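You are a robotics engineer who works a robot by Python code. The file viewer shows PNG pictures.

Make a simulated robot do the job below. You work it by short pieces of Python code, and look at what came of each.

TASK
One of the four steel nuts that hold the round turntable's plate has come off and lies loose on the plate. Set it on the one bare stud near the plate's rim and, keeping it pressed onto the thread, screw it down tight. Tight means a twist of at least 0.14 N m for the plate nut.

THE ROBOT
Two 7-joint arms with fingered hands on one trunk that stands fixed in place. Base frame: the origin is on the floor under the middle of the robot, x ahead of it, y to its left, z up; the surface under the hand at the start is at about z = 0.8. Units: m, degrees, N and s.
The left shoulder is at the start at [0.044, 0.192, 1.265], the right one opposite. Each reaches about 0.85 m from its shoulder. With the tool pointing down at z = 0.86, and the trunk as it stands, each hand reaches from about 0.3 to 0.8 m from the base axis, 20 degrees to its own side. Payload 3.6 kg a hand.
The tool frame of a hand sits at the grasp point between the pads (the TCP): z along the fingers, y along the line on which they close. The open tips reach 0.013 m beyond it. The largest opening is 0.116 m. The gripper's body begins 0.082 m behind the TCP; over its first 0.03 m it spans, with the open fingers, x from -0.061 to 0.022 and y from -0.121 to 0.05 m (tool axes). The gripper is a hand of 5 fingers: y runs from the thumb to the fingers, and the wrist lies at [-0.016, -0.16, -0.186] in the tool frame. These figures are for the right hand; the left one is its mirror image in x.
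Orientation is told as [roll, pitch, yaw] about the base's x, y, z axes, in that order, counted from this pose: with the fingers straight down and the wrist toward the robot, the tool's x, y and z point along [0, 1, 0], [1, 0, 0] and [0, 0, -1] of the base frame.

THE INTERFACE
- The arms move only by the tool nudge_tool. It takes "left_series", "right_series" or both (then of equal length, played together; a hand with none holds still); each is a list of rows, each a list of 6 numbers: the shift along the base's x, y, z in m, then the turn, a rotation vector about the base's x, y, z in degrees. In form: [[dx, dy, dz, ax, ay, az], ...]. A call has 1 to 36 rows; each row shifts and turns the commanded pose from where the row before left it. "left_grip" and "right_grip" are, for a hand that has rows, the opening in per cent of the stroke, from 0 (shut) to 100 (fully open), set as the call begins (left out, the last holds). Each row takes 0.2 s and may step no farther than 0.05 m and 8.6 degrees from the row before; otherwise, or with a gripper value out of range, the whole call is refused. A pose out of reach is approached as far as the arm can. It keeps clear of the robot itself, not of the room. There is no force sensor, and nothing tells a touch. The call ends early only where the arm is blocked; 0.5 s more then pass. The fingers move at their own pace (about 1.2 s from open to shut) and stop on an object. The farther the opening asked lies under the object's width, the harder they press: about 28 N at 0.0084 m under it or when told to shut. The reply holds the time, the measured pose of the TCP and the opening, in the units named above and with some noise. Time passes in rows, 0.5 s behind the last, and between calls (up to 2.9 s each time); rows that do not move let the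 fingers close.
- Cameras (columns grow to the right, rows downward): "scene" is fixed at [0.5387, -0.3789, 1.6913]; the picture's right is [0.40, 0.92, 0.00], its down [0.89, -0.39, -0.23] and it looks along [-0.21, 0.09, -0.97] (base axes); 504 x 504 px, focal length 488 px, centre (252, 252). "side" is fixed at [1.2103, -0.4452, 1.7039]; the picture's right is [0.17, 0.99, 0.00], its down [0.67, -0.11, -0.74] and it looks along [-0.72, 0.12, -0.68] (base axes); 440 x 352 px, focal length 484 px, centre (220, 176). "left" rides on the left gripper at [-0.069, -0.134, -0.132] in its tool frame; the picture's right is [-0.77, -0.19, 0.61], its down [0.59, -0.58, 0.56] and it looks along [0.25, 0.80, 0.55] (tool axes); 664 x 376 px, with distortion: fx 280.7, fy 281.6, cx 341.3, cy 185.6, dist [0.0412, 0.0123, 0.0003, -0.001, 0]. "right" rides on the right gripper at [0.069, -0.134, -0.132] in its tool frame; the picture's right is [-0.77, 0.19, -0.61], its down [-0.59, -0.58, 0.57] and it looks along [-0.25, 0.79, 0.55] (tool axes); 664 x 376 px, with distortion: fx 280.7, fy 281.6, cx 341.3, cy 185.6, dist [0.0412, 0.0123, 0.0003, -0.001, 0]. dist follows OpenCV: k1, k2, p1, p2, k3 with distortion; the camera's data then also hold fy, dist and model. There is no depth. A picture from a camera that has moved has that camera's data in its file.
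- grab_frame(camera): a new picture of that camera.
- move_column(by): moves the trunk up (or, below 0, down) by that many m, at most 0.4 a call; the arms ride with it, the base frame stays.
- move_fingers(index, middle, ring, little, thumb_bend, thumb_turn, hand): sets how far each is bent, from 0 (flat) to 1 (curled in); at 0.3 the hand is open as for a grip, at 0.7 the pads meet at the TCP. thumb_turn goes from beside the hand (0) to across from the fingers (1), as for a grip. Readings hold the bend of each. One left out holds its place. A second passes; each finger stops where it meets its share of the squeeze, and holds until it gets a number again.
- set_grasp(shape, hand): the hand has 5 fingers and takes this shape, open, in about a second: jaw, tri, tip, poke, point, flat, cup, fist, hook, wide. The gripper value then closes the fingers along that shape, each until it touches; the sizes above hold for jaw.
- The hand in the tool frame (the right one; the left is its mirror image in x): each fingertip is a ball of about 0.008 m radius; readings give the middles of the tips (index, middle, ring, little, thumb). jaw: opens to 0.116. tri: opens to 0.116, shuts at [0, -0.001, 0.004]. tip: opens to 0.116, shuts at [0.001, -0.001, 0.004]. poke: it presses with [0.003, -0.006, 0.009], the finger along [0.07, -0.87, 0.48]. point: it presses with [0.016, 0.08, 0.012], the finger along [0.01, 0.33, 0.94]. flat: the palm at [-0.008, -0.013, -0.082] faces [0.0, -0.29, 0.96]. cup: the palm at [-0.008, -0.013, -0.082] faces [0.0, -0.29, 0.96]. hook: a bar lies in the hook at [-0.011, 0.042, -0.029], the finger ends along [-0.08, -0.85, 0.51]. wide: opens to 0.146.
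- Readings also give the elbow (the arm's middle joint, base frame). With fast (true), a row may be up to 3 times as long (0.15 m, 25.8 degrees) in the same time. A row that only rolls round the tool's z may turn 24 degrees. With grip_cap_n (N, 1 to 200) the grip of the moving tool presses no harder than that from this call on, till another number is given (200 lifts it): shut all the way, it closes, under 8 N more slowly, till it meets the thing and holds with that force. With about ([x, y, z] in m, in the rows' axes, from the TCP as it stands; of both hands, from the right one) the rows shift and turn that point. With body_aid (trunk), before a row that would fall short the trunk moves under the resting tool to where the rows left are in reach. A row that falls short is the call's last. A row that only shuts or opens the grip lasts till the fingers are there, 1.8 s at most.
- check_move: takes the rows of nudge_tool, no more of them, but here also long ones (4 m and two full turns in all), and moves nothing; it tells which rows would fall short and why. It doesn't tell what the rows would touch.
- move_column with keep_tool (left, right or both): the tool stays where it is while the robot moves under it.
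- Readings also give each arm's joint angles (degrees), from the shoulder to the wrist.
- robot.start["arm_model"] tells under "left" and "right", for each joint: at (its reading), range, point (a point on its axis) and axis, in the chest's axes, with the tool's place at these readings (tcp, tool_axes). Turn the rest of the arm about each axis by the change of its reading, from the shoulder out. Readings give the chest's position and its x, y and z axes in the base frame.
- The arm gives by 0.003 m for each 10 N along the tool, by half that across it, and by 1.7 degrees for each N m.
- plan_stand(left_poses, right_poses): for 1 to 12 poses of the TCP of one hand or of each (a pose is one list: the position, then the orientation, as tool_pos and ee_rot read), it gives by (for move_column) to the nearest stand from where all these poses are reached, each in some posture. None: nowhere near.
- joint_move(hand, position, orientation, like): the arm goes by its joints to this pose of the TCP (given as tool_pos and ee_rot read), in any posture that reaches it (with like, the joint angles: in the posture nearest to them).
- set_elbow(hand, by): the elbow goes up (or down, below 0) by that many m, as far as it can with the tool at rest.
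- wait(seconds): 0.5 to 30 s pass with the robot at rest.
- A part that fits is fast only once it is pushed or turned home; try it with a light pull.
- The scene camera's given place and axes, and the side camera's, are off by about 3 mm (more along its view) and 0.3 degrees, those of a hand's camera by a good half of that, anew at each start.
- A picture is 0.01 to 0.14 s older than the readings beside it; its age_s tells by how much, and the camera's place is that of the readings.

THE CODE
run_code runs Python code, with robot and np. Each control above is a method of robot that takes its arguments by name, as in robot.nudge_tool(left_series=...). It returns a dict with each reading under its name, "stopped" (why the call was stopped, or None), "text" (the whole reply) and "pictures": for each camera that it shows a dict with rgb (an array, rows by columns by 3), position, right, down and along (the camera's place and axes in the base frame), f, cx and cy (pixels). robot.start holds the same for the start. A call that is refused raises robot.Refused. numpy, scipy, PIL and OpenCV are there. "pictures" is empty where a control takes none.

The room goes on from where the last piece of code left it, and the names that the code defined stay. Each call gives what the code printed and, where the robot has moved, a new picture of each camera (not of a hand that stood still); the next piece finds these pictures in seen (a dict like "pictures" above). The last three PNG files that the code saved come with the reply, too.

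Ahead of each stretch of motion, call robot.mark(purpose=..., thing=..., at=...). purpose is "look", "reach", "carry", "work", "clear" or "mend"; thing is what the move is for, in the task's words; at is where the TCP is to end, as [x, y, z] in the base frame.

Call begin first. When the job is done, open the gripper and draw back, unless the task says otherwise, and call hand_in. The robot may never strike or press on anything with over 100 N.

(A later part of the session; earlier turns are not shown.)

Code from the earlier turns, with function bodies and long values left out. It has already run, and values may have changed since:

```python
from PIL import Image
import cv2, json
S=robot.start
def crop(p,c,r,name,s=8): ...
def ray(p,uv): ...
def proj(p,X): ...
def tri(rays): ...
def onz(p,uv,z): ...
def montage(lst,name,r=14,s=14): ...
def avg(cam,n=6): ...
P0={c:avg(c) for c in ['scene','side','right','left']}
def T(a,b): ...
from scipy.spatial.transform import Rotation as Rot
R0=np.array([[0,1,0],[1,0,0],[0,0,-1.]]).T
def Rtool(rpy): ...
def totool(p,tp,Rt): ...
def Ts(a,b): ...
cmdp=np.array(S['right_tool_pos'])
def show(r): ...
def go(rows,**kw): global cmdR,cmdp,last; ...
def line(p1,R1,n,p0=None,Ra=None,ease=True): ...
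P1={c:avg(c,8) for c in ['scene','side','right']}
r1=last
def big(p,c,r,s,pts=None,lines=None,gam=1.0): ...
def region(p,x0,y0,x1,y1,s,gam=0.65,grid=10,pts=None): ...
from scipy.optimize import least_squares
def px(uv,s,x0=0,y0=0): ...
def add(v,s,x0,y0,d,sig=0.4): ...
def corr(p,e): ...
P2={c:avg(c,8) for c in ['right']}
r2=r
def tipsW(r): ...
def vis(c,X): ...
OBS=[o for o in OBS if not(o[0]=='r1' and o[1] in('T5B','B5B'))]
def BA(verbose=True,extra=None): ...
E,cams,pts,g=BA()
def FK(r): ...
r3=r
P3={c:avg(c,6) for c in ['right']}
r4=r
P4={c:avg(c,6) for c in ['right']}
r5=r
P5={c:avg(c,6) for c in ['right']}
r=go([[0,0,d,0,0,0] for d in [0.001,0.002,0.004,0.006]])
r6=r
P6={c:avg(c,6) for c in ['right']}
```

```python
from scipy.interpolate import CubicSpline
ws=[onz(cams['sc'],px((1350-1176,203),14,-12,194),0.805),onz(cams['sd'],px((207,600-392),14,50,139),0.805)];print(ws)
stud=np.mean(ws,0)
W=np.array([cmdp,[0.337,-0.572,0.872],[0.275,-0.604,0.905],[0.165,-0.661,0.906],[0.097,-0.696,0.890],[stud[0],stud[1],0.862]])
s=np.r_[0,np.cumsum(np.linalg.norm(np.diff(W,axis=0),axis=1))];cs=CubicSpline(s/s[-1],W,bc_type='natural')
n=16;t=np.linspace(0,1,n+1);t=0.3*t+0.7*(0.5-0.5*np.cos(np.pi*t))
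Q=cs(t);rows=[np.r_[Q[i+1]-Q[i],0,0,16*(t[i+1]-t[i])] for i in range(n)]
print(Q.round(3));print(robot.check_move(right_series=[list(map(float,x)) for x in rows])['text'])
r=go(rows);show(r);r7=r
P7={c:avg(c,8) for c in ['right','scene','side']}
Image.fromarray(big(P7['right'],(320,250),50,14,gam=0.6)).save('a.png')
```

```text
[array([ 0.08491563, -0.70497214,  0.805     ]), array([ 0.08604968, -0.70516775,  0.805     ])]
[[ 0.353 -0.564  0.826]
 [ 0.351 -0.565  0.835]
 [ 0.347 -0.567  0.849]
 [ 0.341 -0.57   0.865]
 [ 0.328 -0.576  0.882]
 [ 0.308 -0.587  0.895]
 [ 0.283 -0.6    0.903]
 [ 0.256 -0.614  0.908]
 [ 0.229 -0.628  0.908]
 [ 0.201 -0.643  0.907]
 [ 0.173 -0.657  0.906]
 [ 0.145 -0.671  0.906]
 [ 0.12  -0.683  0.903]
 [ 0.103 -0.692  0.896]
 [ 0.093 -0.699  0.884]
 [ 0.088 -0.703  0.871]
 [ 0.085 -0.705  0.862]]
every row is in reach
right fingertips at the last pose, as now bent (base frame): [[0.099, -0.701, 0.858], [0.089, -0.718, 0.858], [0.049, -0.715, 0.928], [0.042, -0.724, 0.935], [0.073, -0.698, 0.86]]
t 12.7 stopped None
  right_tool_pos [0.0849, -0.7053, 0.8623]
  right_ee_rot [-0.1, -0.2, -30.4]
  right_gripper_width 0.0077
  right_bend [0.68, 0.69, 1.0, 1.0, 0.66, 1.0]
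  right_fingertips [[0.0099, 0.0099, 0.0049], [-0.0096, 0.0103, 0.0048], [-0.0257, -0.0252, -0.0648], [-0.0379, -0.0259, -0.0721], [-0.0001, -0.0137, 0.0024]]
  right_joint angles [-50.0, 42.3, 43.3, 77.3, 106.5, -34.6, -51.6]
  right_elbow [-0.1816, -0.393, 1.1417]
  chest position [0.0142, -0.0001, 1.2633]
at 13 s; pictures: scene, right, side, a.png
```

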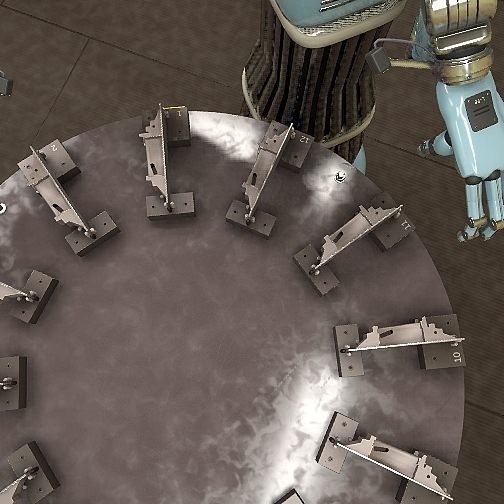

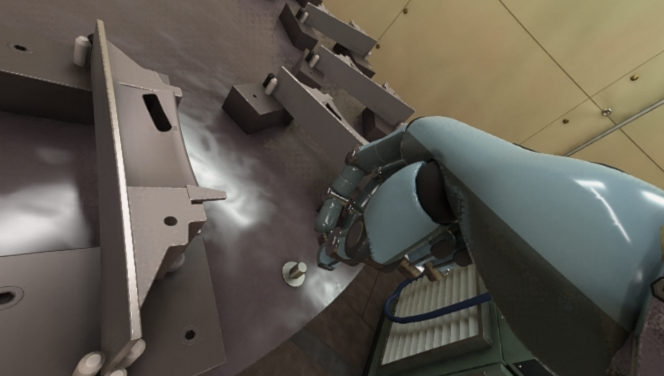

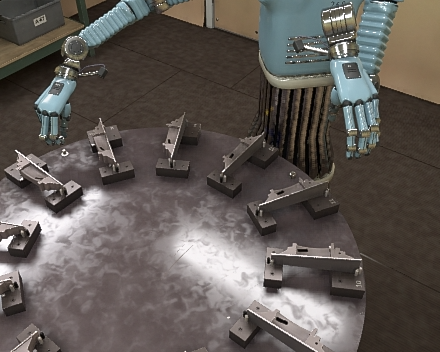

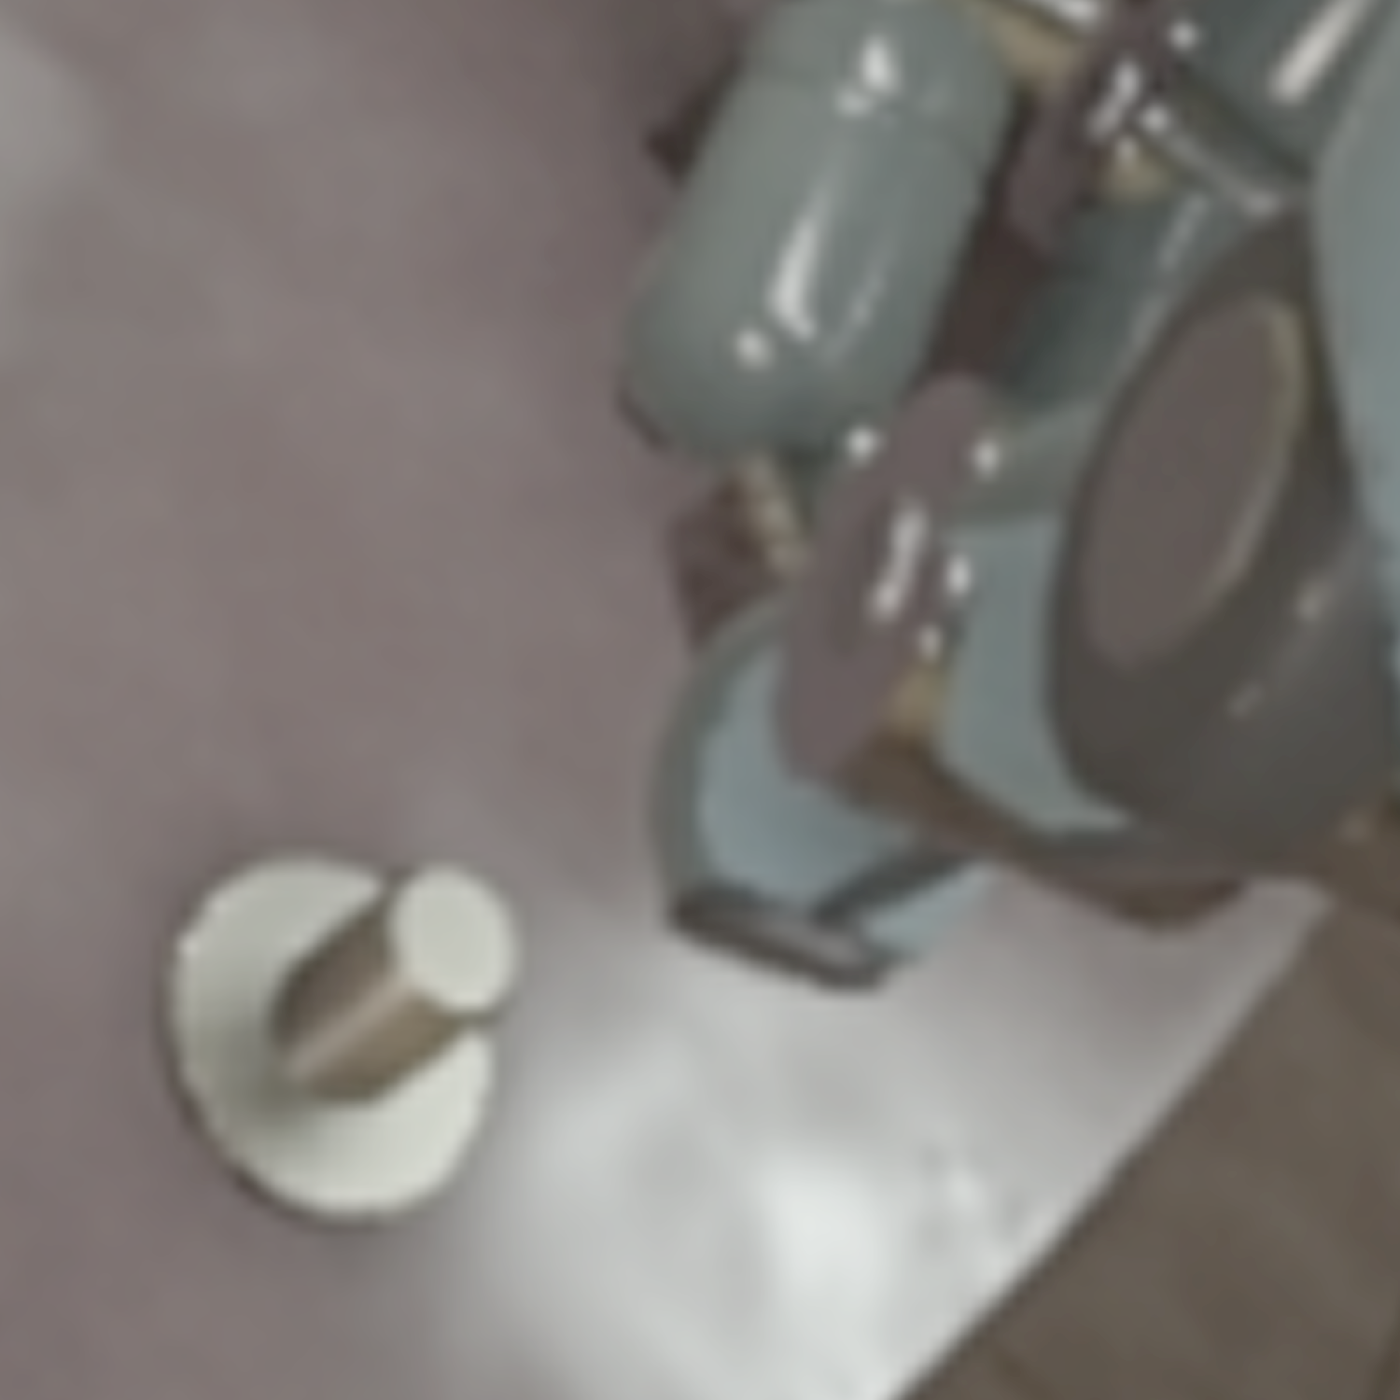

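```python
for r in [S,r1,r2,r3,r4,r5,r6,r7]:
    if 'right' in r['pictures']:
        q=totool(r['pictures']['right'],np.array(r['right_tool_pos']),Rtool(r['right_ee_rot']));print(q['position'].round(4),q['along'].round(4),q['right'].round(4))
MT=[totool(r['pictures']['right'],np.array(r['right_tool_pos']),Rtool(r['right_ee_rot'])) for r in [S,r1,r2,r3,r5,r6,r7]]
M0=dict(MT[0]);
for k in ['position','right','down','along']:M0[k]=np.mean([m[k] for m in MT],0)
def tcp_from_cam(p):
    C=np.c_[p['right'],p['down'],p['along']];Cm=np.c_[M0['right'],M0['down'],M0['along']]
    Rr=Rot.from_matrix(C@Cm.T).as_matrix();return p['position']-Rr@M0['position'],Rr
def rpy(Rm): return Rot.from_matrix(Rm@R0.T).as_euler('xyz',degrees=True)
for r,p in [(S,P0),(r1,P1),(r2,P2),(r3,P3),(r4,P4),(r5,P5),(r6,P6),(r7,P7)]:
    t,Rr=tcp_from_cam(p['right']);print(r['right_tool_pos'],t.round(4),FK(r).round(4),r['right_ee_rot'],rpy(Rr).round(2))
Image.fromarray(region(P7['right'],0,0,420,376,4)).save('a.png')
Image.fromarray(region(P7['scene'],0,130,140,340,7,gam=0.8)).save('b.png')
Image.fromarray(np.hstack([big(p['right'],(328,240),20,14,gam=0.5) for p in [P4,P5,P7]])).save('c.png')
```

```text
[ 0.0687 -0.1336 -0.1335] [-0.2461  0.7947  0.5548] [-0.7689  0.1884 -0.6112]
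Traceback (most recent call last):
  File "code18", line 5, in <module>
    MT=[totool(r['pictures']['right'],np.array(r['right_tool_pos']),Rtool(r['right_ee_rot'])) for r in [S,r1,r2,r3,r5,r6,r7]]
               ~~~~~~~~~~~~~^^^^^^^^^
KeyError: 'right'
at 13 s; pictures: none, as the robot has not moved
```

```python
RP=[(S,P0),(r1,P1),(r2,P2),(r3,P3),(r4,P4),(r5,P5),(r6,P6),(r7,P7)]
MT=[totool(p['right'],np.array(r['right_tool_pos']),Rtool(r['right_ee_rot'])) for r,p in RP]
for q in MT:print(q['position'].round(4),q['along'].round(4),q['right'].round(4))
M0=dict(MT[0]);
for k in ['position','right','down','along']:M0[k]=np.mean([m[k] for m in MT],0)
print(M0['position'])
def tcp_from_cam(p):
    C=np.c_[p['right'],p['down'],p['along']];Cm=np.c_[M0['right'],M0['down'],M0['along']]
    Rr=Rot.from_matrix(C@Cm.T).as_matrix();return p['position']-Rr@M0['position'],Rr
def rpy(Rm): return Rot.from_matrix(Rm@R0.T).as_euler('xyz',degrees=True)
for r,p in RP:
    t,Rr=tcp_from_cam(p['right']);print(r['right_tool_pos'],t.round(4),FK(r).round(4),r['right_ee_rot'],rpy(Rr).round(2))
Image.fromarray(region(P7['right'],0,0,420,376,4)).save('a.png')
Image.fromarray(region(P7['scene'],0,130,140,340,7,gam=0.8)).save('b.png')
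Image.fromarray(np.hstack([big(p['right'],(328,240),20,14,gam=0.5) for p in [P4,P5,P7]])).save('c.png')
```

```text
[ 0.0687 -0.1336 -0.1335] [-0.2461  0.7947  0.5548] [-0.7689  0.1884 -0.6112]
[ 0.0685 -0.1338 -0.1346] [-0.249   0.7949  0.5532] [-0.7688  0.1853 -0.6121]
[ 0.069  -0.1334 -0.1323] [-0.2471  0.7955  0.5532] [-0.77    0.1855 -0.6105]
[ 0.0705 -0.1349 -0.1344] [-0.2456  0.7948  0.5551] [-0.7706  0.1873 -0.6092]
[ 0.0688 -0.1342 -0.1322] [-0.2467  0.795   0.5541] [-0.7696  0.1866 -0.6106]
[ 0.0679 -0.1349 -0.1321] [-0.2462  0.795   0.5544] [-0.7701  0.1869 -0.6099]
[ 0.0687 -0.1349 -0.1335] [-0.2464  0.795   0.5544] [-0.7702  0.1864 -0.6099]
[ 0.0694 -0.1349 -0.1327] [-0.2447  0.7958  0.554 ] [-0.7684  0.1894 -0.6113]
[ 0.06892447 -0.13431603 -0.13317136]
[0.3526, -0.4561, 1.0162] [ 0.3532 -0.4563  1.0165] [ 0.3532 -0.4564  1.0181] [-0.1, 0.0, 0.0] [-0.15  0.06  0.06]
[0.3524, -0.5636, 0.872] [ 0.3521 -0.5646  0.8737] [ 0.3529 -0.564   0.8732] [0.0, 0.2, -44.7] [ -0.1    0.17 -44.81]
[0.3526, -0.5641, 0.825] [ 0.3533 -0.5648  0.8243] [ 0.3525 -0.564   0.8263] [-0.1, 0.3, -45.2] [ -0.08   0.23 -45.25]
[0.3521, -0.5656, 0.8129] [ 0.353  -0.5639  0.8139] [ 0.3534 -0.5646  0.8149] [0.0, -0.2, -45.8] [  0.09  -0.17 -45.8 ]
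[0.3534, -0.5646, 0.8134] [ 0.3533 -0.5648  0.8125] [ 0.3542 -0.5653  0.8143] [0.0, -0.4, -45.8] [  0.    -0.41 -45.82]
[0.3532, -0.564, 0.8141] [ 0.3521 -0.5643  0.813 ] [ 0.354  -0.5645  0.8148] [0.1, -0.1, -45.8] [  0.15  -0.09 -45.81]
[0.3527, -0.5645, 0.8246] [ 0.3522 -0.5642  0.8248] [ 0.3545 -0.5642  0.8268] [0.0, -0.2, -45.8] [  0.06  -0.2  -45.84]
[0.0849, -0.7053, 0.8623] [ 0.0849 -0.7045  0.8619] [ 0.0847 -0.704   0.8622] [-0.1, -0.2, -30.4] [ -0.16  -0.19 -30.23]
at 13 s; pictures: a.png, b.png, c.png
```

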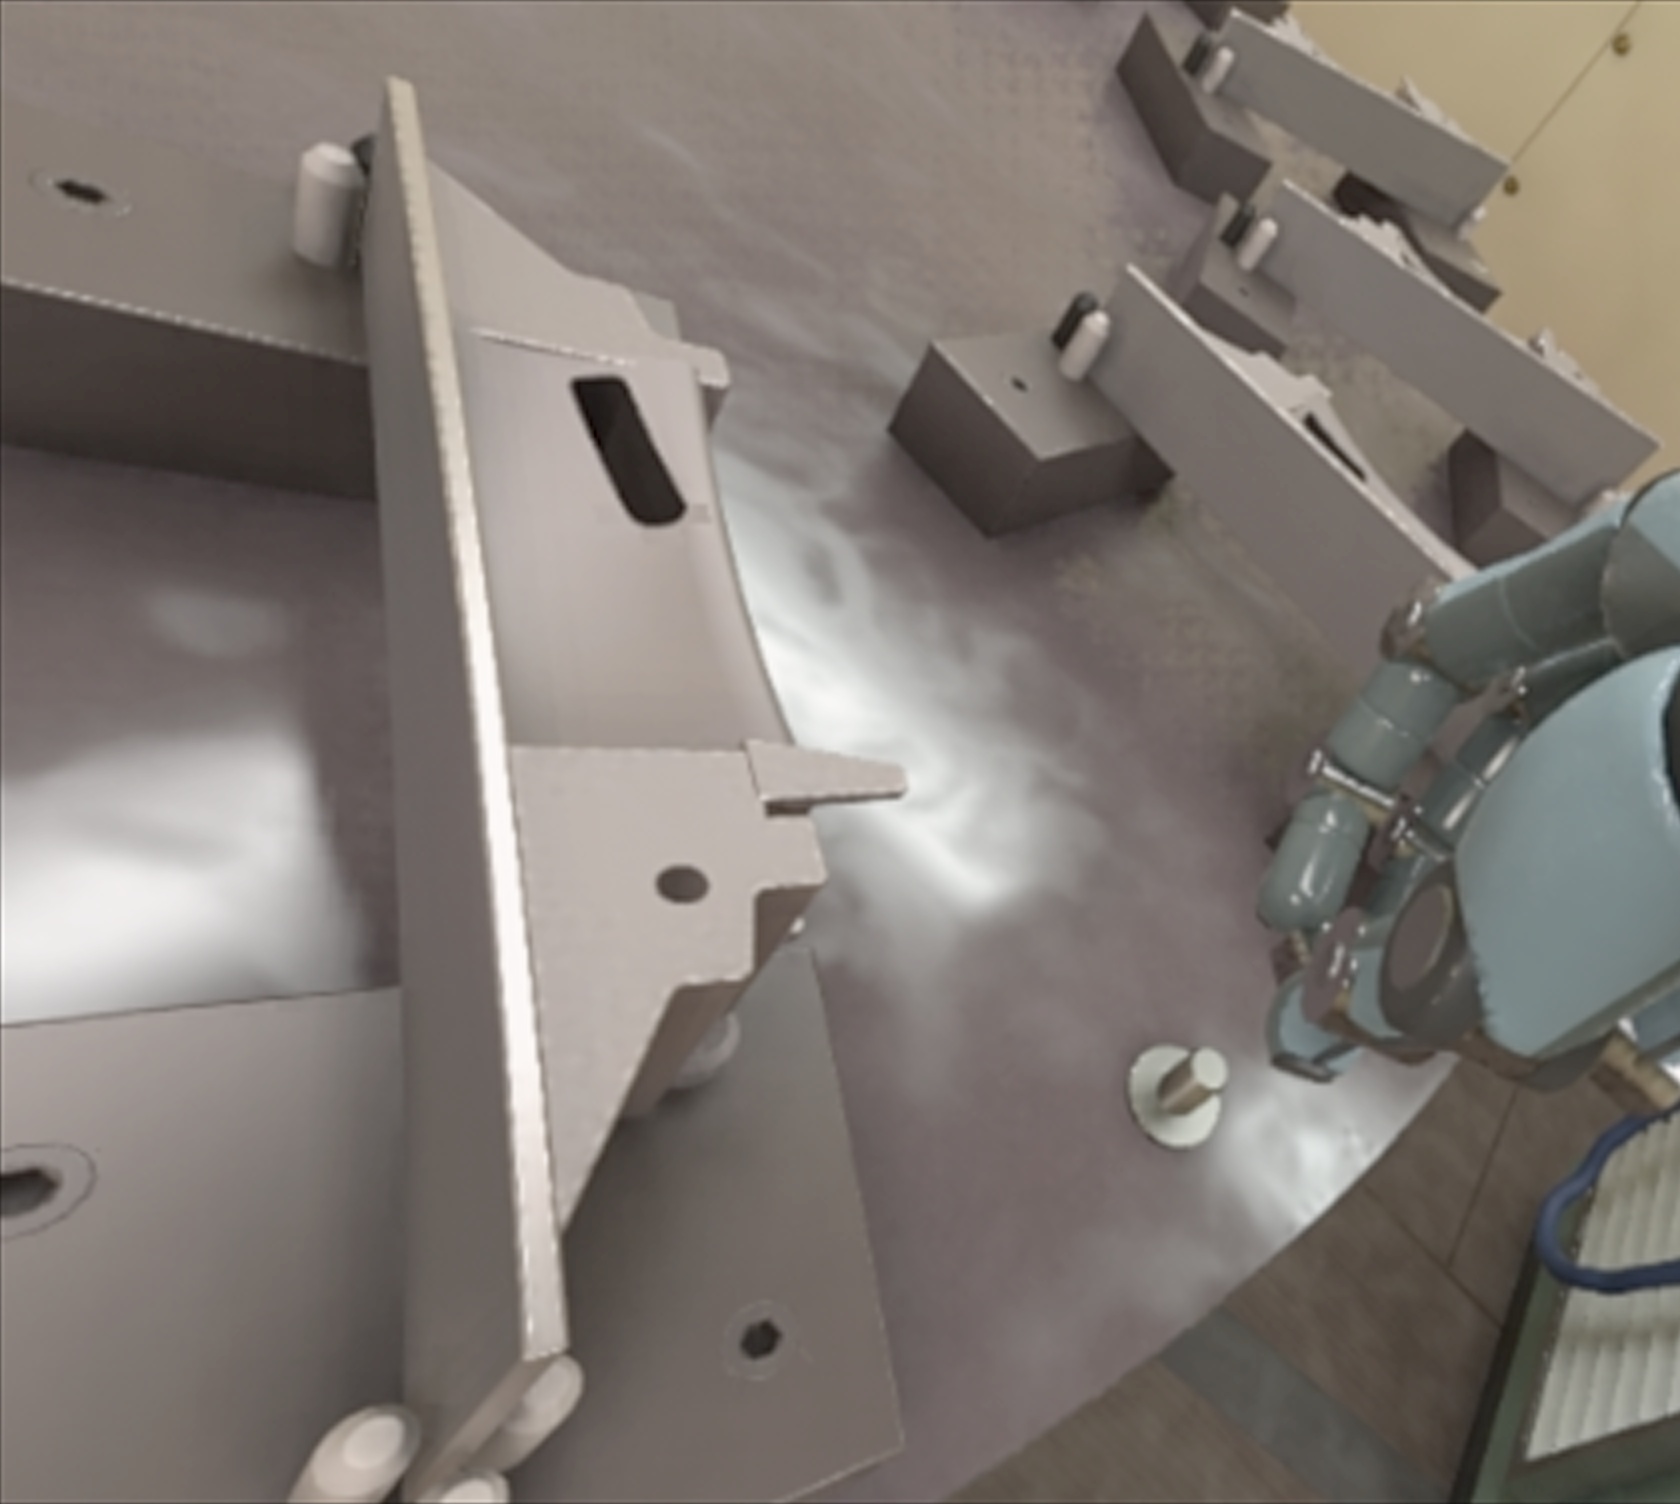

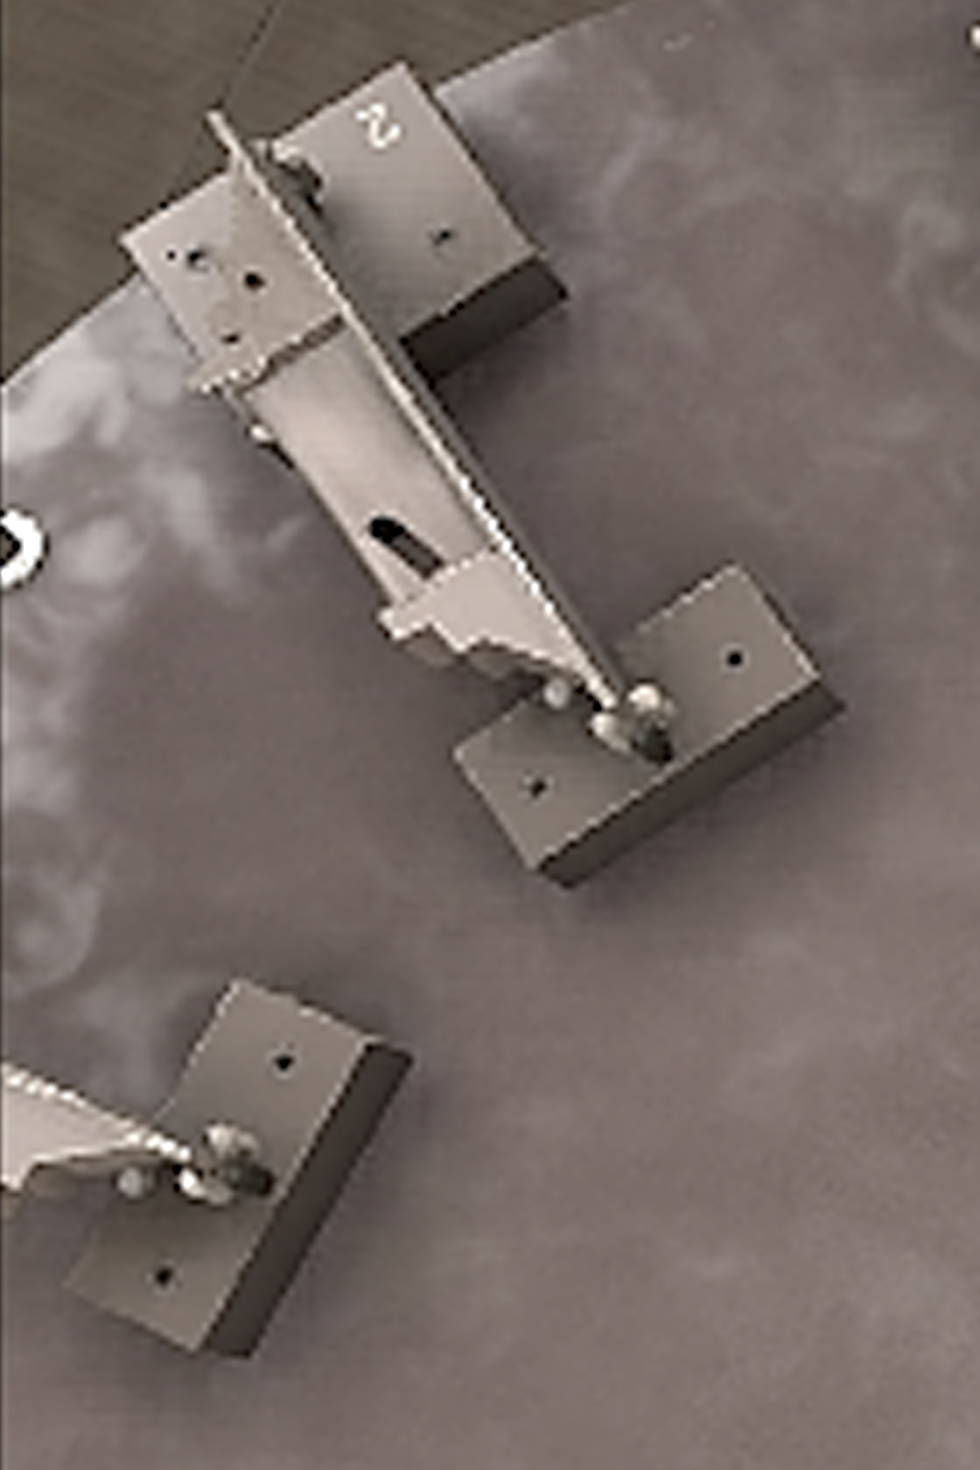

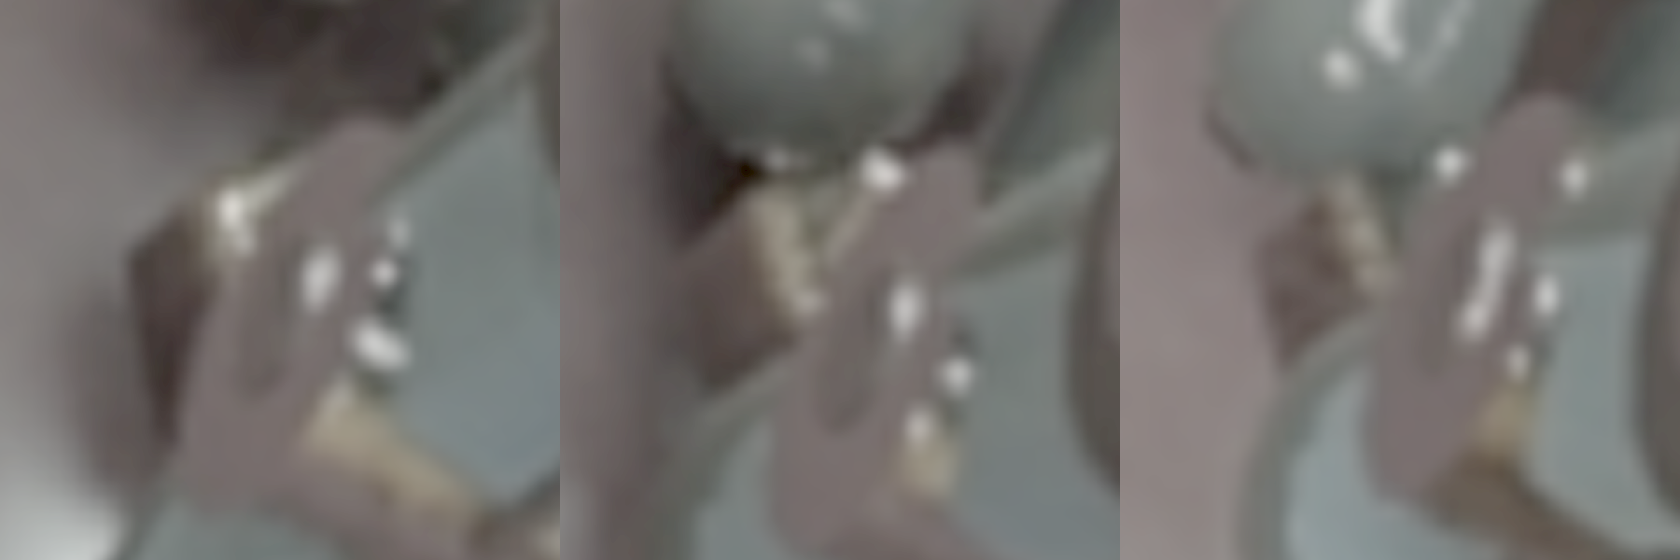

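```python
def gray(p): return cv2.cvtColor(p['rgb'],cv2.COLOR_RGB2GRAY)
V={'sc':(P1['scene'],'scene'),'sd':(P1['side'],'side')}
HV={}
def addview(name,r,p):
    t,Rr=tcp_from_cam(p);t2=np.array(r['right_tool_pos']);R2=Rtool(r['right_ee_rot'])
    HV[name]=((t+t2)/2,Rot.from_matrix([Rr,R2]).mean().as_matrix(),p)
for i,(r,p) in enumerate(RP): addview('r%d'%i,r,p['right'])
def camof(t,Rm,Mt):
    q=dict(Mt);q['position']=t+Rm@Mt['position']
    for k in ['right','down','along']:q[k]=Rm@Mt[k]
    return q
def track(src,dst,names):
    oo=[o for o in OBS if o[0]==src and o[1] in names]
    a=np.array([o[2] for o in oo],np.float32)
    c0=camof(*HV[src][:2],M0);c1=camof(*HV[dst][:2],M0);X=np.array([pts[o[1]] for o in oo])
    b0=(a+proj(c1,X)-proj(c0,X)).astype(np.float32)
    b,st_,er=cv2.calcOpticalFlowPyrLK(gray(HV[src][2]),gray(HV[dst][2]),a,b0.copy(),winSize=(11,11),maxLevel=0,flags=cv2.OPTFLOW_USE_INITIAL_FLOW,criteria=(3,50,0.001))
    for o,bb,s_,bb0 in zip(oo,b,st_,b0):
        if s_ and np.linalg.norm(bb-bb0)<4: OBS.append((dst,o[1],bb.astype(float),0.4))
for d in ['r3','r4','r5']: track('r2',d,['T5A','B5A','B5B','T5B','Xn3','T3B','B3B','T3C','B3C','Xw2','T6B','B6B','Xb5','B6A'])
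add('r4',14,308,220,{'M5':(130,260),'N5':(203,200)},0.4)
add('r3',14,280,195,{'M5':(503,610),'N5':(583,540)},0.4)
add('r7',4,0,0,{'T3B':(933,342),'B3B':(888,428),'T3C':(1040,460),'B3C':(990,536),'T3h2':(1019,383),'T2h2':(82,192),'T2oh':(760,1339),'T2oC':(904,1445),'X2hole':(682,884),'Xw1':(1511,185),'Xb5':(1510,163),'T5A':(1147,14),'B5A':(1117,70),'B5B':(1180,186),'T5B':(1211,128),'T4h2':(1245,291),'X2lug':(905,782)})
add('sc',7,0,130,{'T2h2':(735,658),'T2oh':(195,258),'T2oC':(120,238),'X2hole':(254,279),'X2lug':(192,388)})
add('sd',10,0,100,{'T2h2':(1270,665),'X2hole':(980,288),'T2oC':(866,315)})
add('r7',14,270,200,{'Sw':(333,1037),'St':(452,939)},0.2)
OBS.append(('sd','Sw',px((207,600-392),14,50,139),0.4));OBS.append(('sc','Sw',px((1352-1176,203),14,-12,194),0.5))
TIP=[(np.array([0.0088,0.0259,0.0051]),px((702,200),14,280,195)),(np.array([0.0091,0.0655,0.0047]),px((561,726),4,200,0)),(np.array([-0.0101,0.0664,0.0052]),px((624,773),4,200,0)),(np.array([0.0099,0.0099,0.0049]),px((768,335),14,270,200))]
from scipy.sparse import lil_matrix
def BA2(init=None,verbose=True):
    names=sorted({o[1] for o in OBS if o[1][0] in 'TBX'});hv=list(HV)
    base={v:V[v][0] for v in V};base.update({v:camof(*HV[v][:2],M0) for v in hv})
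    X0=[]
    for n in names:
        os_=[o for o in OBS if o[1]==n]
        X0.append(init[n] if init and n in init else tri([ray(base[o[0]],o[2]) for o in os_])[0] if n[0]=='X' else onz(base[os_[0][0]],os_[0][2],0.83 if n[0]=='T' else 0.8))
    k=18+6*len(hv)
    x0=np.r_[np.zeros(k),[0.8005,0.03,0.353,-0.564,-0.284,0.0092,0.008,0.083,-0.705,0.014],np.ravel(X0)]
    byv={v:[o for o in OBS if o[0]==v] for v in base}
    def unpack(x):
        E={'scene':x[:6],'side':x[6:12],'right':x[12:18]};Mt=corr(M0,E['right'])
        cams={v:corr(V[v][0],E[V[v][1]]) for v in V};poses={}
        for i,v in enumerate(hv):
            e=x[18+6*i:24+6*i];poses[v]=(HV[v][0]+e[:3],Rot.from_rotvec(e[3:]).as_matrix()@HV[v][1]);cams[v]=camof(*poses[v],Mt)
        zp,h,nx,ny,na,nr,nh,sx,sy,sh=x[k:k+10]
        pts=dict(zip(names,x[k+10:].reshape(-1,3)))
        pts['Nc']=np.array([nx,ny,zp+nh]);pts['Sw']=np.array([sx,sy,zp+0.002]);pts['St']=np.array([sx,sy,zp+sh])
        for i in range(6):
            a=na-i*np.pi/3
            pts['N%d'%i]=np.array([nx+nr*np.cos(a),ny+nr*np.sin(a),zp+nh-0.0005]);pts['M%d'%i]=np.array([nx+nr*np.cos(a),ny+nr*np.sin(a),zp+0.0005])
        return E,cams,pts,x[k:k+10],Mt,poses
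    def res(x):
        E,cams,pts,g,Mt,poses=unpack(x);r=[]
        for v,oo in byv.items():
            if oo:r.append(((proj(cams[v],np.array([pts[o[1]] for o in oo]))-np.array([o[2] for o in oo]))/np.array([o[3] for o in oo])[:,None]).ravel())
        for c,sg in [('scene',1),('side',1),('right',0.6)]:
            r.append(E[c]/(sg*np.array([.003,.003,.005,.005,.005,.005])))
        r.append(x[18:k]/np.tile([.0005]*3+[.001]*3,len(hv)))
        r.append([(pts[n][2]-g[0]-(g[1] if n[0]=='T' else 0))/0.0002 for n in names if n[0] in 'TB'])
        r.append([(poses['r4'][0][2]-g[0]-0.0122)/0.0005])
        r.append((proj(Mt,np.array([t[0] for t in TIP]))-np.array([t[1] for t in TIP])).ravel()/2.0)
        return np.concatenate(r)
    s=least_squares(res,x0,x_scale=0.001,loss='soft_l1',f_scale=1.5,max_nfev=30)
    E,cams,pts,g,Mt,poses=unpack(s.x);cov=np.linalg.pinv(s.jac.T@s.jac);sd_=np.sqrt(np.diag(cov))
    if verbose:
        for c in E:print(c,(E[c][:3]*1000).round(1),np.degrees(E[c][3:]).round(2))
        for i,v in enumerate(hv):e=s.x[18+6*i:24+6*i];print(v,poses[v][0].round(4),(e[:3]*1000).round(1),np.degrees(e[3:]).round(2))
        print('mount',Mt['position'].round(4),'sd',(sd_[12:15]*1000).round(1),np.degrees(sd_[15:18]).round(2))
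        print('zp,h,nx,ny,na,nr,nh,sx,sy,sh',g.round(4),'sd',sd_[k:k+10].round(4))
        print('tips',(proj(Mt,np.array([t[0] for t in TIP]))-np.array([t[1] for t in TIP])).round(1).tolist())
        for o in OBS:
            e=proj(cams[o[0]],pts[o[1]])[0]-o[2]
            if np.linalg.norm(e)>0.9 or o[1][0]=='S':print(o[0],o[1],e.round(1))
    return E,cams,pts,g,Mt,poses
import time;t0=time.time()
E,cams,pts,g,Mt,poses=BA2(pts);print(time.time()-t0)
nb=np.array([g[2],g[3],g[0]])
for v in ['r4','r5']:print('nut bottom in tool',v,(poses[v][1].T@(nb-poses[v][0])).round(4))
```

```text
scene [ 0.9  0.1 -1.8] [-0.31  0.05 -0.11]
side [ 0.4  3.4 -6.6] [-0.05  0.17 -0.13]
right [ 0.4  2.4 -1.1] [ 0.06 -0.01  0.05]
r0 [ 0.3528 -0.4563  1.0163] [-0.1 -0.  -0. ] [ 0.01 -0.    0.01]
r1 [ 0.3522 -0.5637  0.872 ] [-0.1  0.4 -0.8] [ 0.03 -0.   -0.08]
r2 [ 0.3517 -0.5643  0.825 ] [-1.2  0.1  0.4] [-0.01 -0.01 -0.03]
r3 [ 0.3526 -0.5649  0.8137] [ 0.1 -0.1  0.3] [-0.01 -0.   -0.  ]
r4 [ 0.3534 -0.5649  0.8128] [ 0.1 -0.2 -0.2] [0.03 0.01 0.  ]
r5 [ 0.3534 -0.5644  0.8139] [ 0.8 -0.3  0.4] [-0.05 -0.03  0.02]
r6 [ 0.3524 -0.5644  0.8247] [-0. -0. -0.] [0. 0. 0.]
r7 [ 0.085  -0.7048  0.8619] [ 0.   0.2 -0.2] [-0.    0.02  0.07]
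mount [ 0.0674 -0.1365 -0.1327] sd [0.7 0.7 0.9] [0.08 0.1  0.07]
zp,h,nx,ny,na,nr,nh,sx,sy,sh [ 0.8006  0.0299  0.3533 -0.5646 -0.2781  0.0089  0.0078  0.0831 -0.7051
  0.0151] sd [0.0005 0.0002 0.0008 0.0008 0.0195 0.0002 0.0003 0.0009 0.0009 0.0004]
tips [[0.6, 1.1], [0.1, -0.2], [0.4, 0.2], [0.2, -0.4]]
r0 B5B [-1.3  0.2]
r1 T3C [ 0.9 -0.3]
sc B5B [-0.9  0.8]
sc T5A [-1.4 -0.9]
r1 N3 [ 1.2 -0.1]
r2 N0 [-1.   0.6]
r7 T5B [-1.1 -0.9]
r7 Sw [-0.  -0.2]
r7 St [0.1 0.1]
sd Sw [ 0.3 -0.5]
sc Sw [ 0.1 -0.6]
9.324374914169312
nut bottom in tool r4 [ 0.0001 -0.0005  0.0121]
nut bottom in tool r5 [-0.0002 -0.0001  0.0132]
at 13 s; pictures: none, as the robot has not moved
```

```python
SX=np.array([g[7],g[8]]);ZP=g[0];NT=np.array([0.0001,-0.0006,0.012])
def tcp_for(yaw,z,off=(0,0)):
    o=Rtool([0,0,yaw])@NT
    return np.array([SX[0]-o[0]+off[0],SX[1]-o[1]+off[1],z])
rows=line(tcp_for(-12,0.8315),Rtool([0,0,-12]),6)
print(robot.check_move(right_series=[list(map(float,x)) for x in rows])['text'])
r=go(rows);show(r);r8=r
P8={c:avg(c,8) for c in ['right','side']}
addview('r8',r8,P8['right'])
def circ(c,rad,n=40):
    a=np.linspace(0,2*np.pi,n);return np.c_[c[0]+rad*np.cos(a),c[1]+rad*np.sin(a),np.full(n,c[2])]
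c8=camof(*HV['r8'][:2],Mt)
Image.fromarray(big(P8['right'],(325,248),40,16,gam=0.6,lines=[proj(c8,circ(pts['Sw'],0.0105)),proj(c8,circ(pts['St'],0.0044))])).save('a.png')
Image.fromarray(region(P8['right'],0,0,420,376,4,pts=vis(c8,[pts[k] for k in pts if k[0] in 'TBX']))).save('b.png')
print(cmdp,HV['r8'][0])
```

```text
every row is in reach
right fingertips at the last pose, as now bent (base frame): [[0.095, -0.697, 0.827], [0.091, -0.717, 0.828], [0.053, -0.725, 0.897], [0.049, -0.737, 0.904], [0.069, -0.702, 0.829]]
t 14.4 stopped None
  right_tool_pos [0.0824, -0.7064, 0.8315]
  right_ee_rot [0.1, 0.2, -12.1]
  right_gripper_width 0.0077
  right_bend [0.68, 0.69, 1.0, 1.0, 0.66, 1.0]
  right_fingertips [[0.0099, 0.0099, 0.0049], [-0.0104, 0.0094, 0.0044], [-0.0257, -0.0252, -0.0648], [-0.0379, -0.0259, -0.0721], [-0.0001, -0.0137, 0.0024]]
  right_joint angles [-37.0, 46.0, 47.1, 52.6, 114.4, -58.4, -83.2]
  right_elbow [-0.1276, -0.419, 1.1124]
  chest position [0.0143, -0.0004, 1.2633]
[ 0.08363782 -0.7052894   0.8315    ] [ 0.08264033 -0.70594141  0.83182839]
at 14 s; pictures: scene, right, side, a.png, b.png
```

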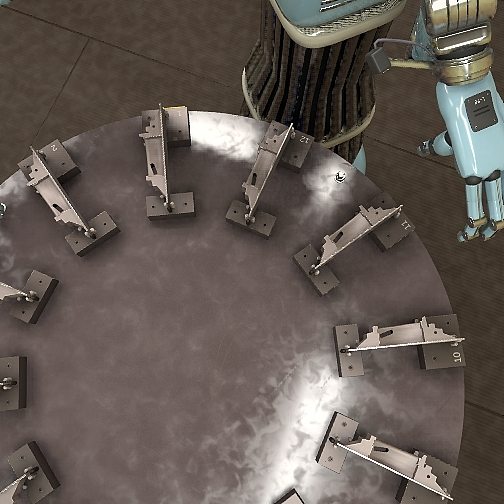

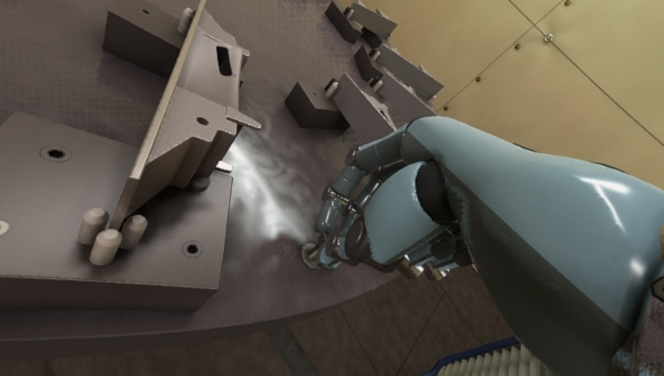

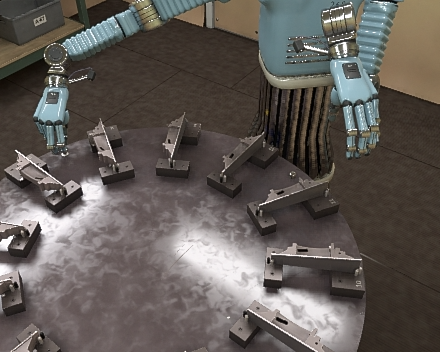

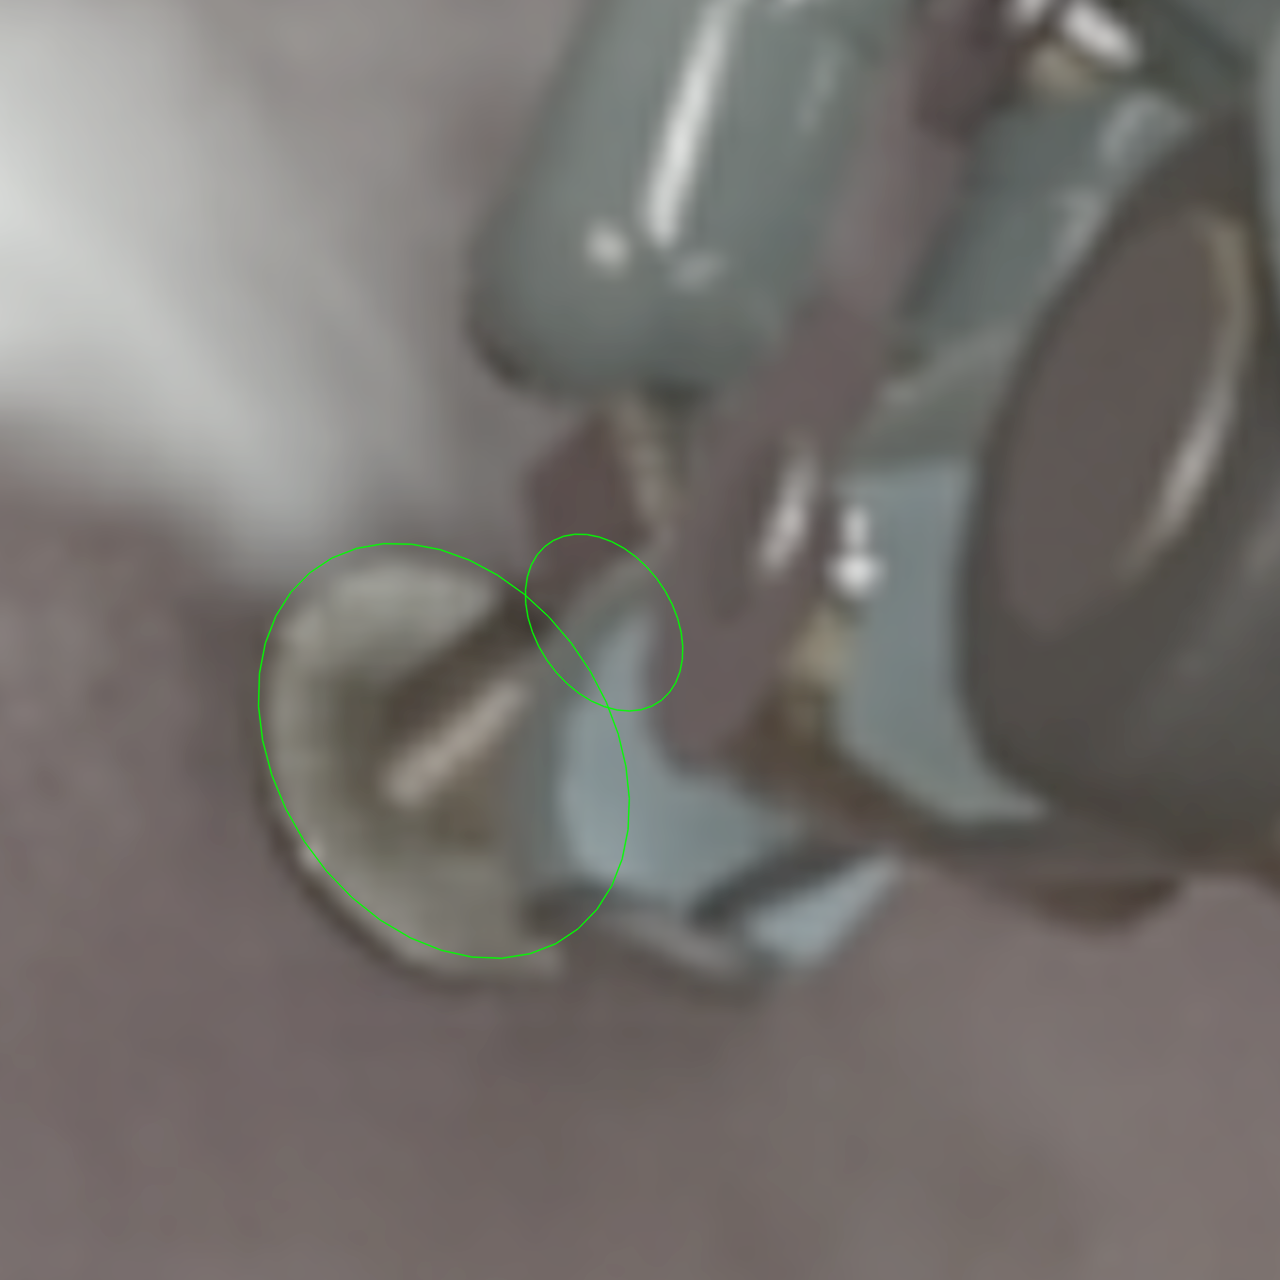

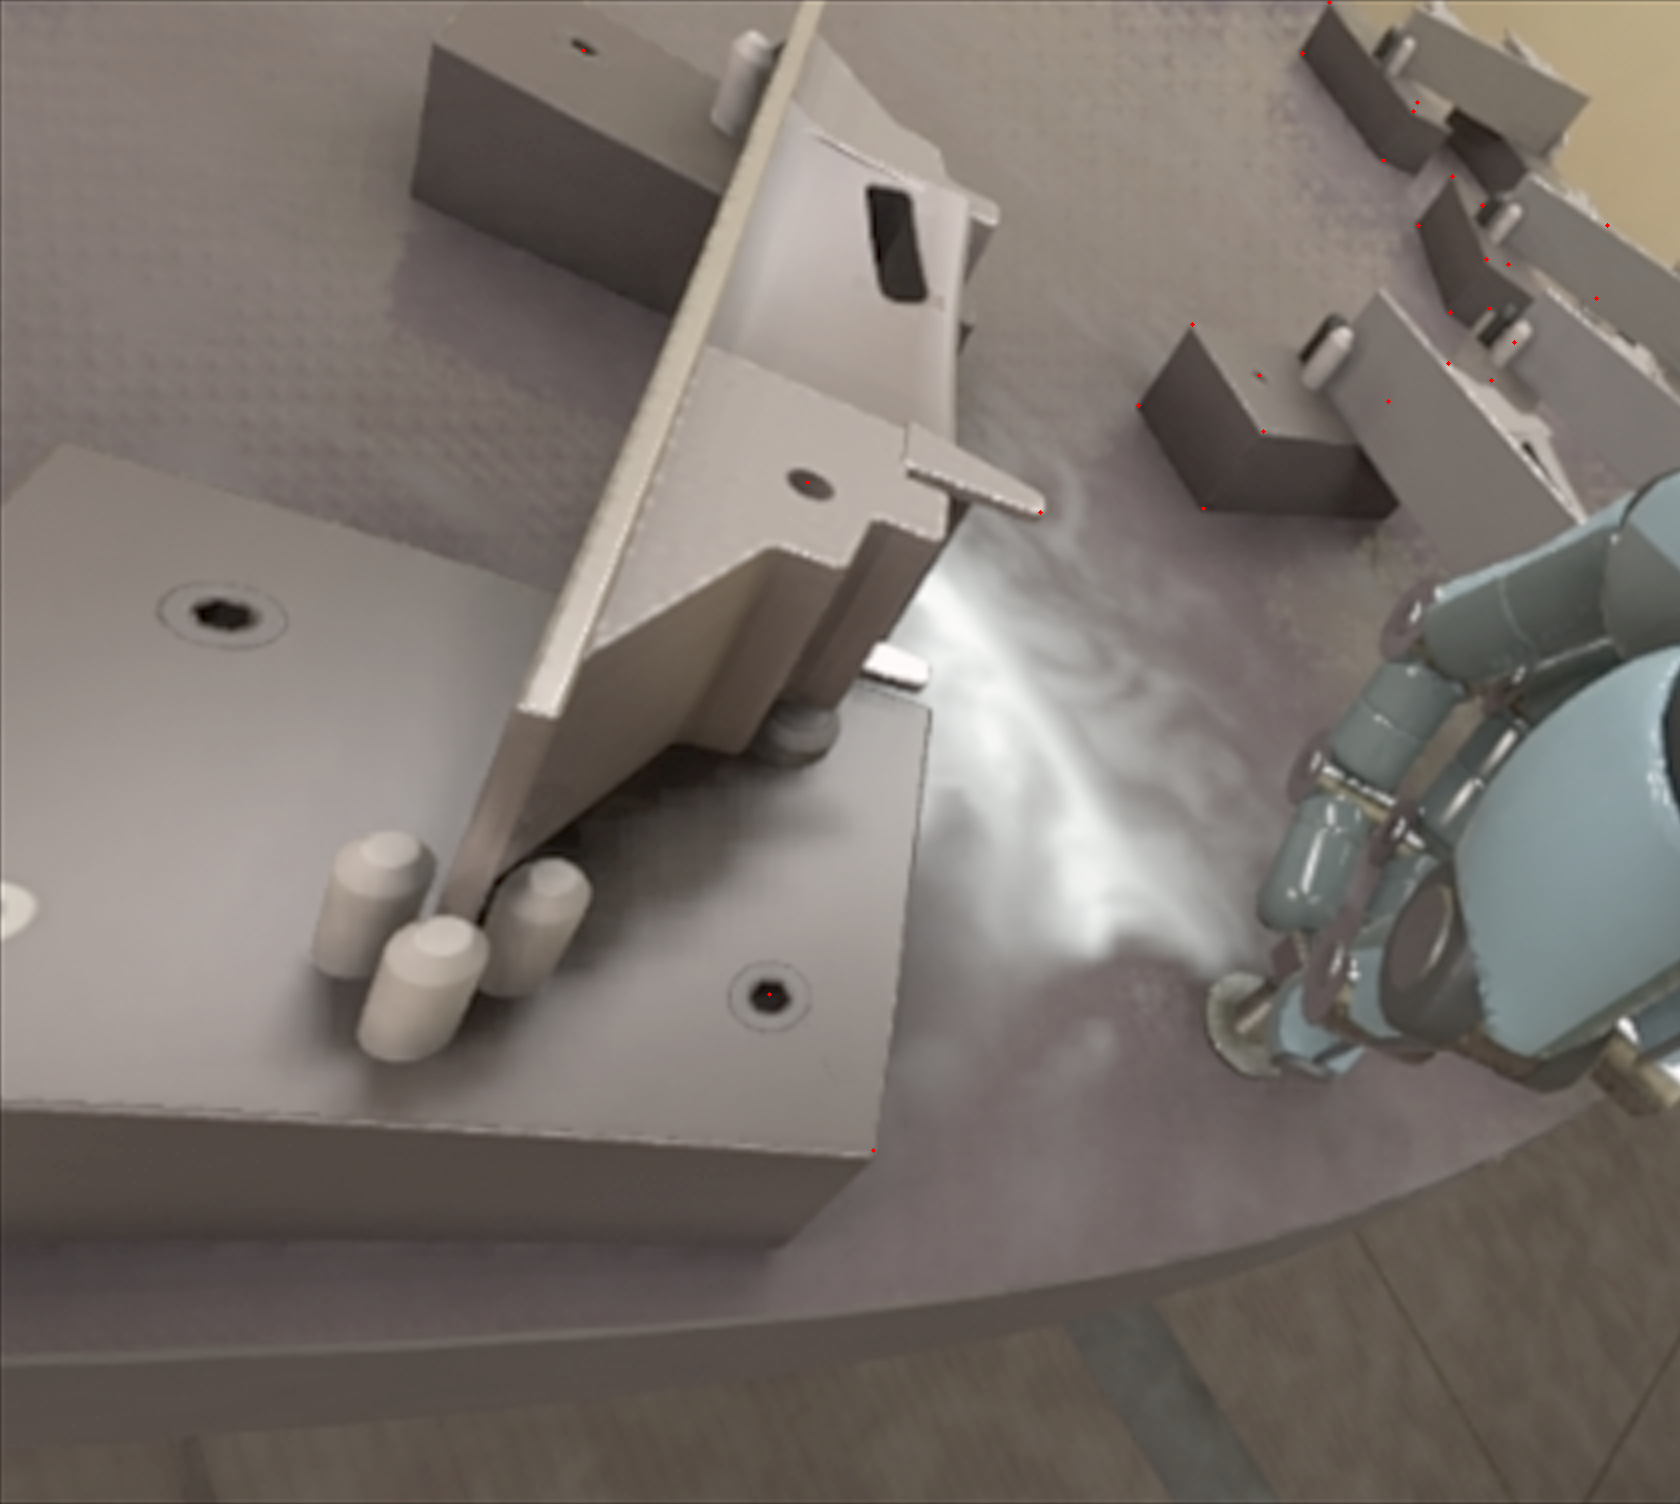

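```python
add('r8',4,0,0,{'T3B':(1192,324),'B3B':(1139,406),'T3C':(1264,433),'B3C':(1204,509),'T3h2':(1260,376),'T2h2':(584,47),'T2oh':(770,997),'T2oC':(875,1155),'X2hole':(810,484),'T5A':(1452,177),'B5A':(1418,226),'B5B':(1450,313),'B6B':(1384,161),'B6A':(1302,53)})
add('r8',16,285,208,{'Sw':(447,769)},0.3)
E,cams,pts,g,Mt,poses=BA2(pts)
nb=np.array([g[2],g[3],g[0]])
for v in ['r4','r5']:print('nut bottom in tool',v,(poses[v][1].T@(nb-poses[v][0])).round(4))
print('stud top in tool',(poses['r8'][1].T@(pts['St']-poses['r8'][0])).round(4))
def hexT(c,ang=0,r=0.009,h=0.0078):
    a=np.radians(ang+60*np.arange(7));return [np.c_[c[0]+r*np.cos(a),c[1]+r*np.sin(a),np.full(7,c[2]-dz)] for dz in (0.0005,h-0.0005)]
NT4=poses['r4'][1].T@(nb-poses['r4'][0])
Image.fromarray(np.hstack([big(p['right'],(325,248),24,16,gam=0.6,lines=[proj(Mt,h) for h in hexT(NT4)]+[(proj(cams[v],circ(pts['Sw'],0.0105)),(255,255,0)),(proj(cams[v],circ(pts['St'],0.0044)),(255,255,0))][:(0 if v=='r4' else 2)]) for p,v in [(P4,'r4'),(P8,'r8')]])).save('a.png')
```

```text
scene [ 0.9  0.2 -2.2] [-0.31  0.04 -0.1 ]
side [ 0.3  3.4 -7.2] [-0.05  0.17 -0.12]
right [ 0.4  2.3 -0.9] [0.05 0.04 0.02]
r0 [ 0.3527 -0.4562  1.0162] [-0.2 -0.  -0.1] [0.01 0.   0.01]
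r1 [ 0.3522 -0.5637  0.872 ] [-0.1  0.4 -0.8] [ 0.03 -0.   -0.08]
r2 [ 0.3517 -0.5643  0.825 ] [-1.2  0.1  0.4] [-0.01 -0.01 -0.03]
r3 [ 0.3526 -0.5649  0.8137] [ 0.1 -0.1  0.3] [-0.01 -0.   -0.  ]
r4 [ 0.3534 -0.5649  0.8128] [ 0.1 -0.2 -0.2] [0.03 0.01 0.  ]
r5 [ 0.3535 -0.5644  0.8139] [ 0.8 -0.3  0.3] [-0.05 -0.03  0.02]
r6 [ 0.3524 -0.5644  0.8247] [0. 0. 0.] [ 0. -0.  0.]
r7 [ 0.0847 -0.7048  0.8621] [-0.2  0.1 -0. ] [0.03 0.02 0.08]
r8 [ 0.0829 -0.7059  0.8317] [ 0.3  0.1 -0.1] [-0.06 -0.    0.  ]
mount [ 0.0675 -0.1363 -0.1326] sd [0.7 0.7 0.8] [0.07 0.09 0.06]
zp,h,nx,ny,na,nr,nh,sx,sy,sh [ 0.8006  0.03    0.3534 -0.5648 -0.2775  0.0089  0.0078  0.0829 -0.7054
  0.0153] sd [0.0005 0.0002 0.0007 0.0007 0.0194 0.0002 0.0003 0.0008 0.0007 0.0004]
tips [[0.5, 1.2], [-0.0, -0.2], [0.2, 0.3], [0.0, -0.3]]
r0 B5B [-1.3  0.2]
r1 T3C [ 0.9 -0.3]
sc B5B [-0.9  0.8]
sc T5A [-1.4 -1. ]
r1 N3 [ 1.2 -0.1]
r2 N0 [-1.   0.6]
r7 T5B [-1.2 -0.9]
r7 Sw [-0.1 -0. ]
r7 St [0.1 0.2]
sd Sw [ 0.3 -0.5]
sc Sw [ 0.1 -0.6]
r8 Sw [ 0.3 -0.7]
nut bottom in tool r4 [ 0.     -0.0002  0.0122]
nut bottom in tool r5 [-0.0004  0.0002  0.0133]
stud top in tool [ 0.0004 -0.0001  0.0159]
at 14 s; pictures: a.png
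```

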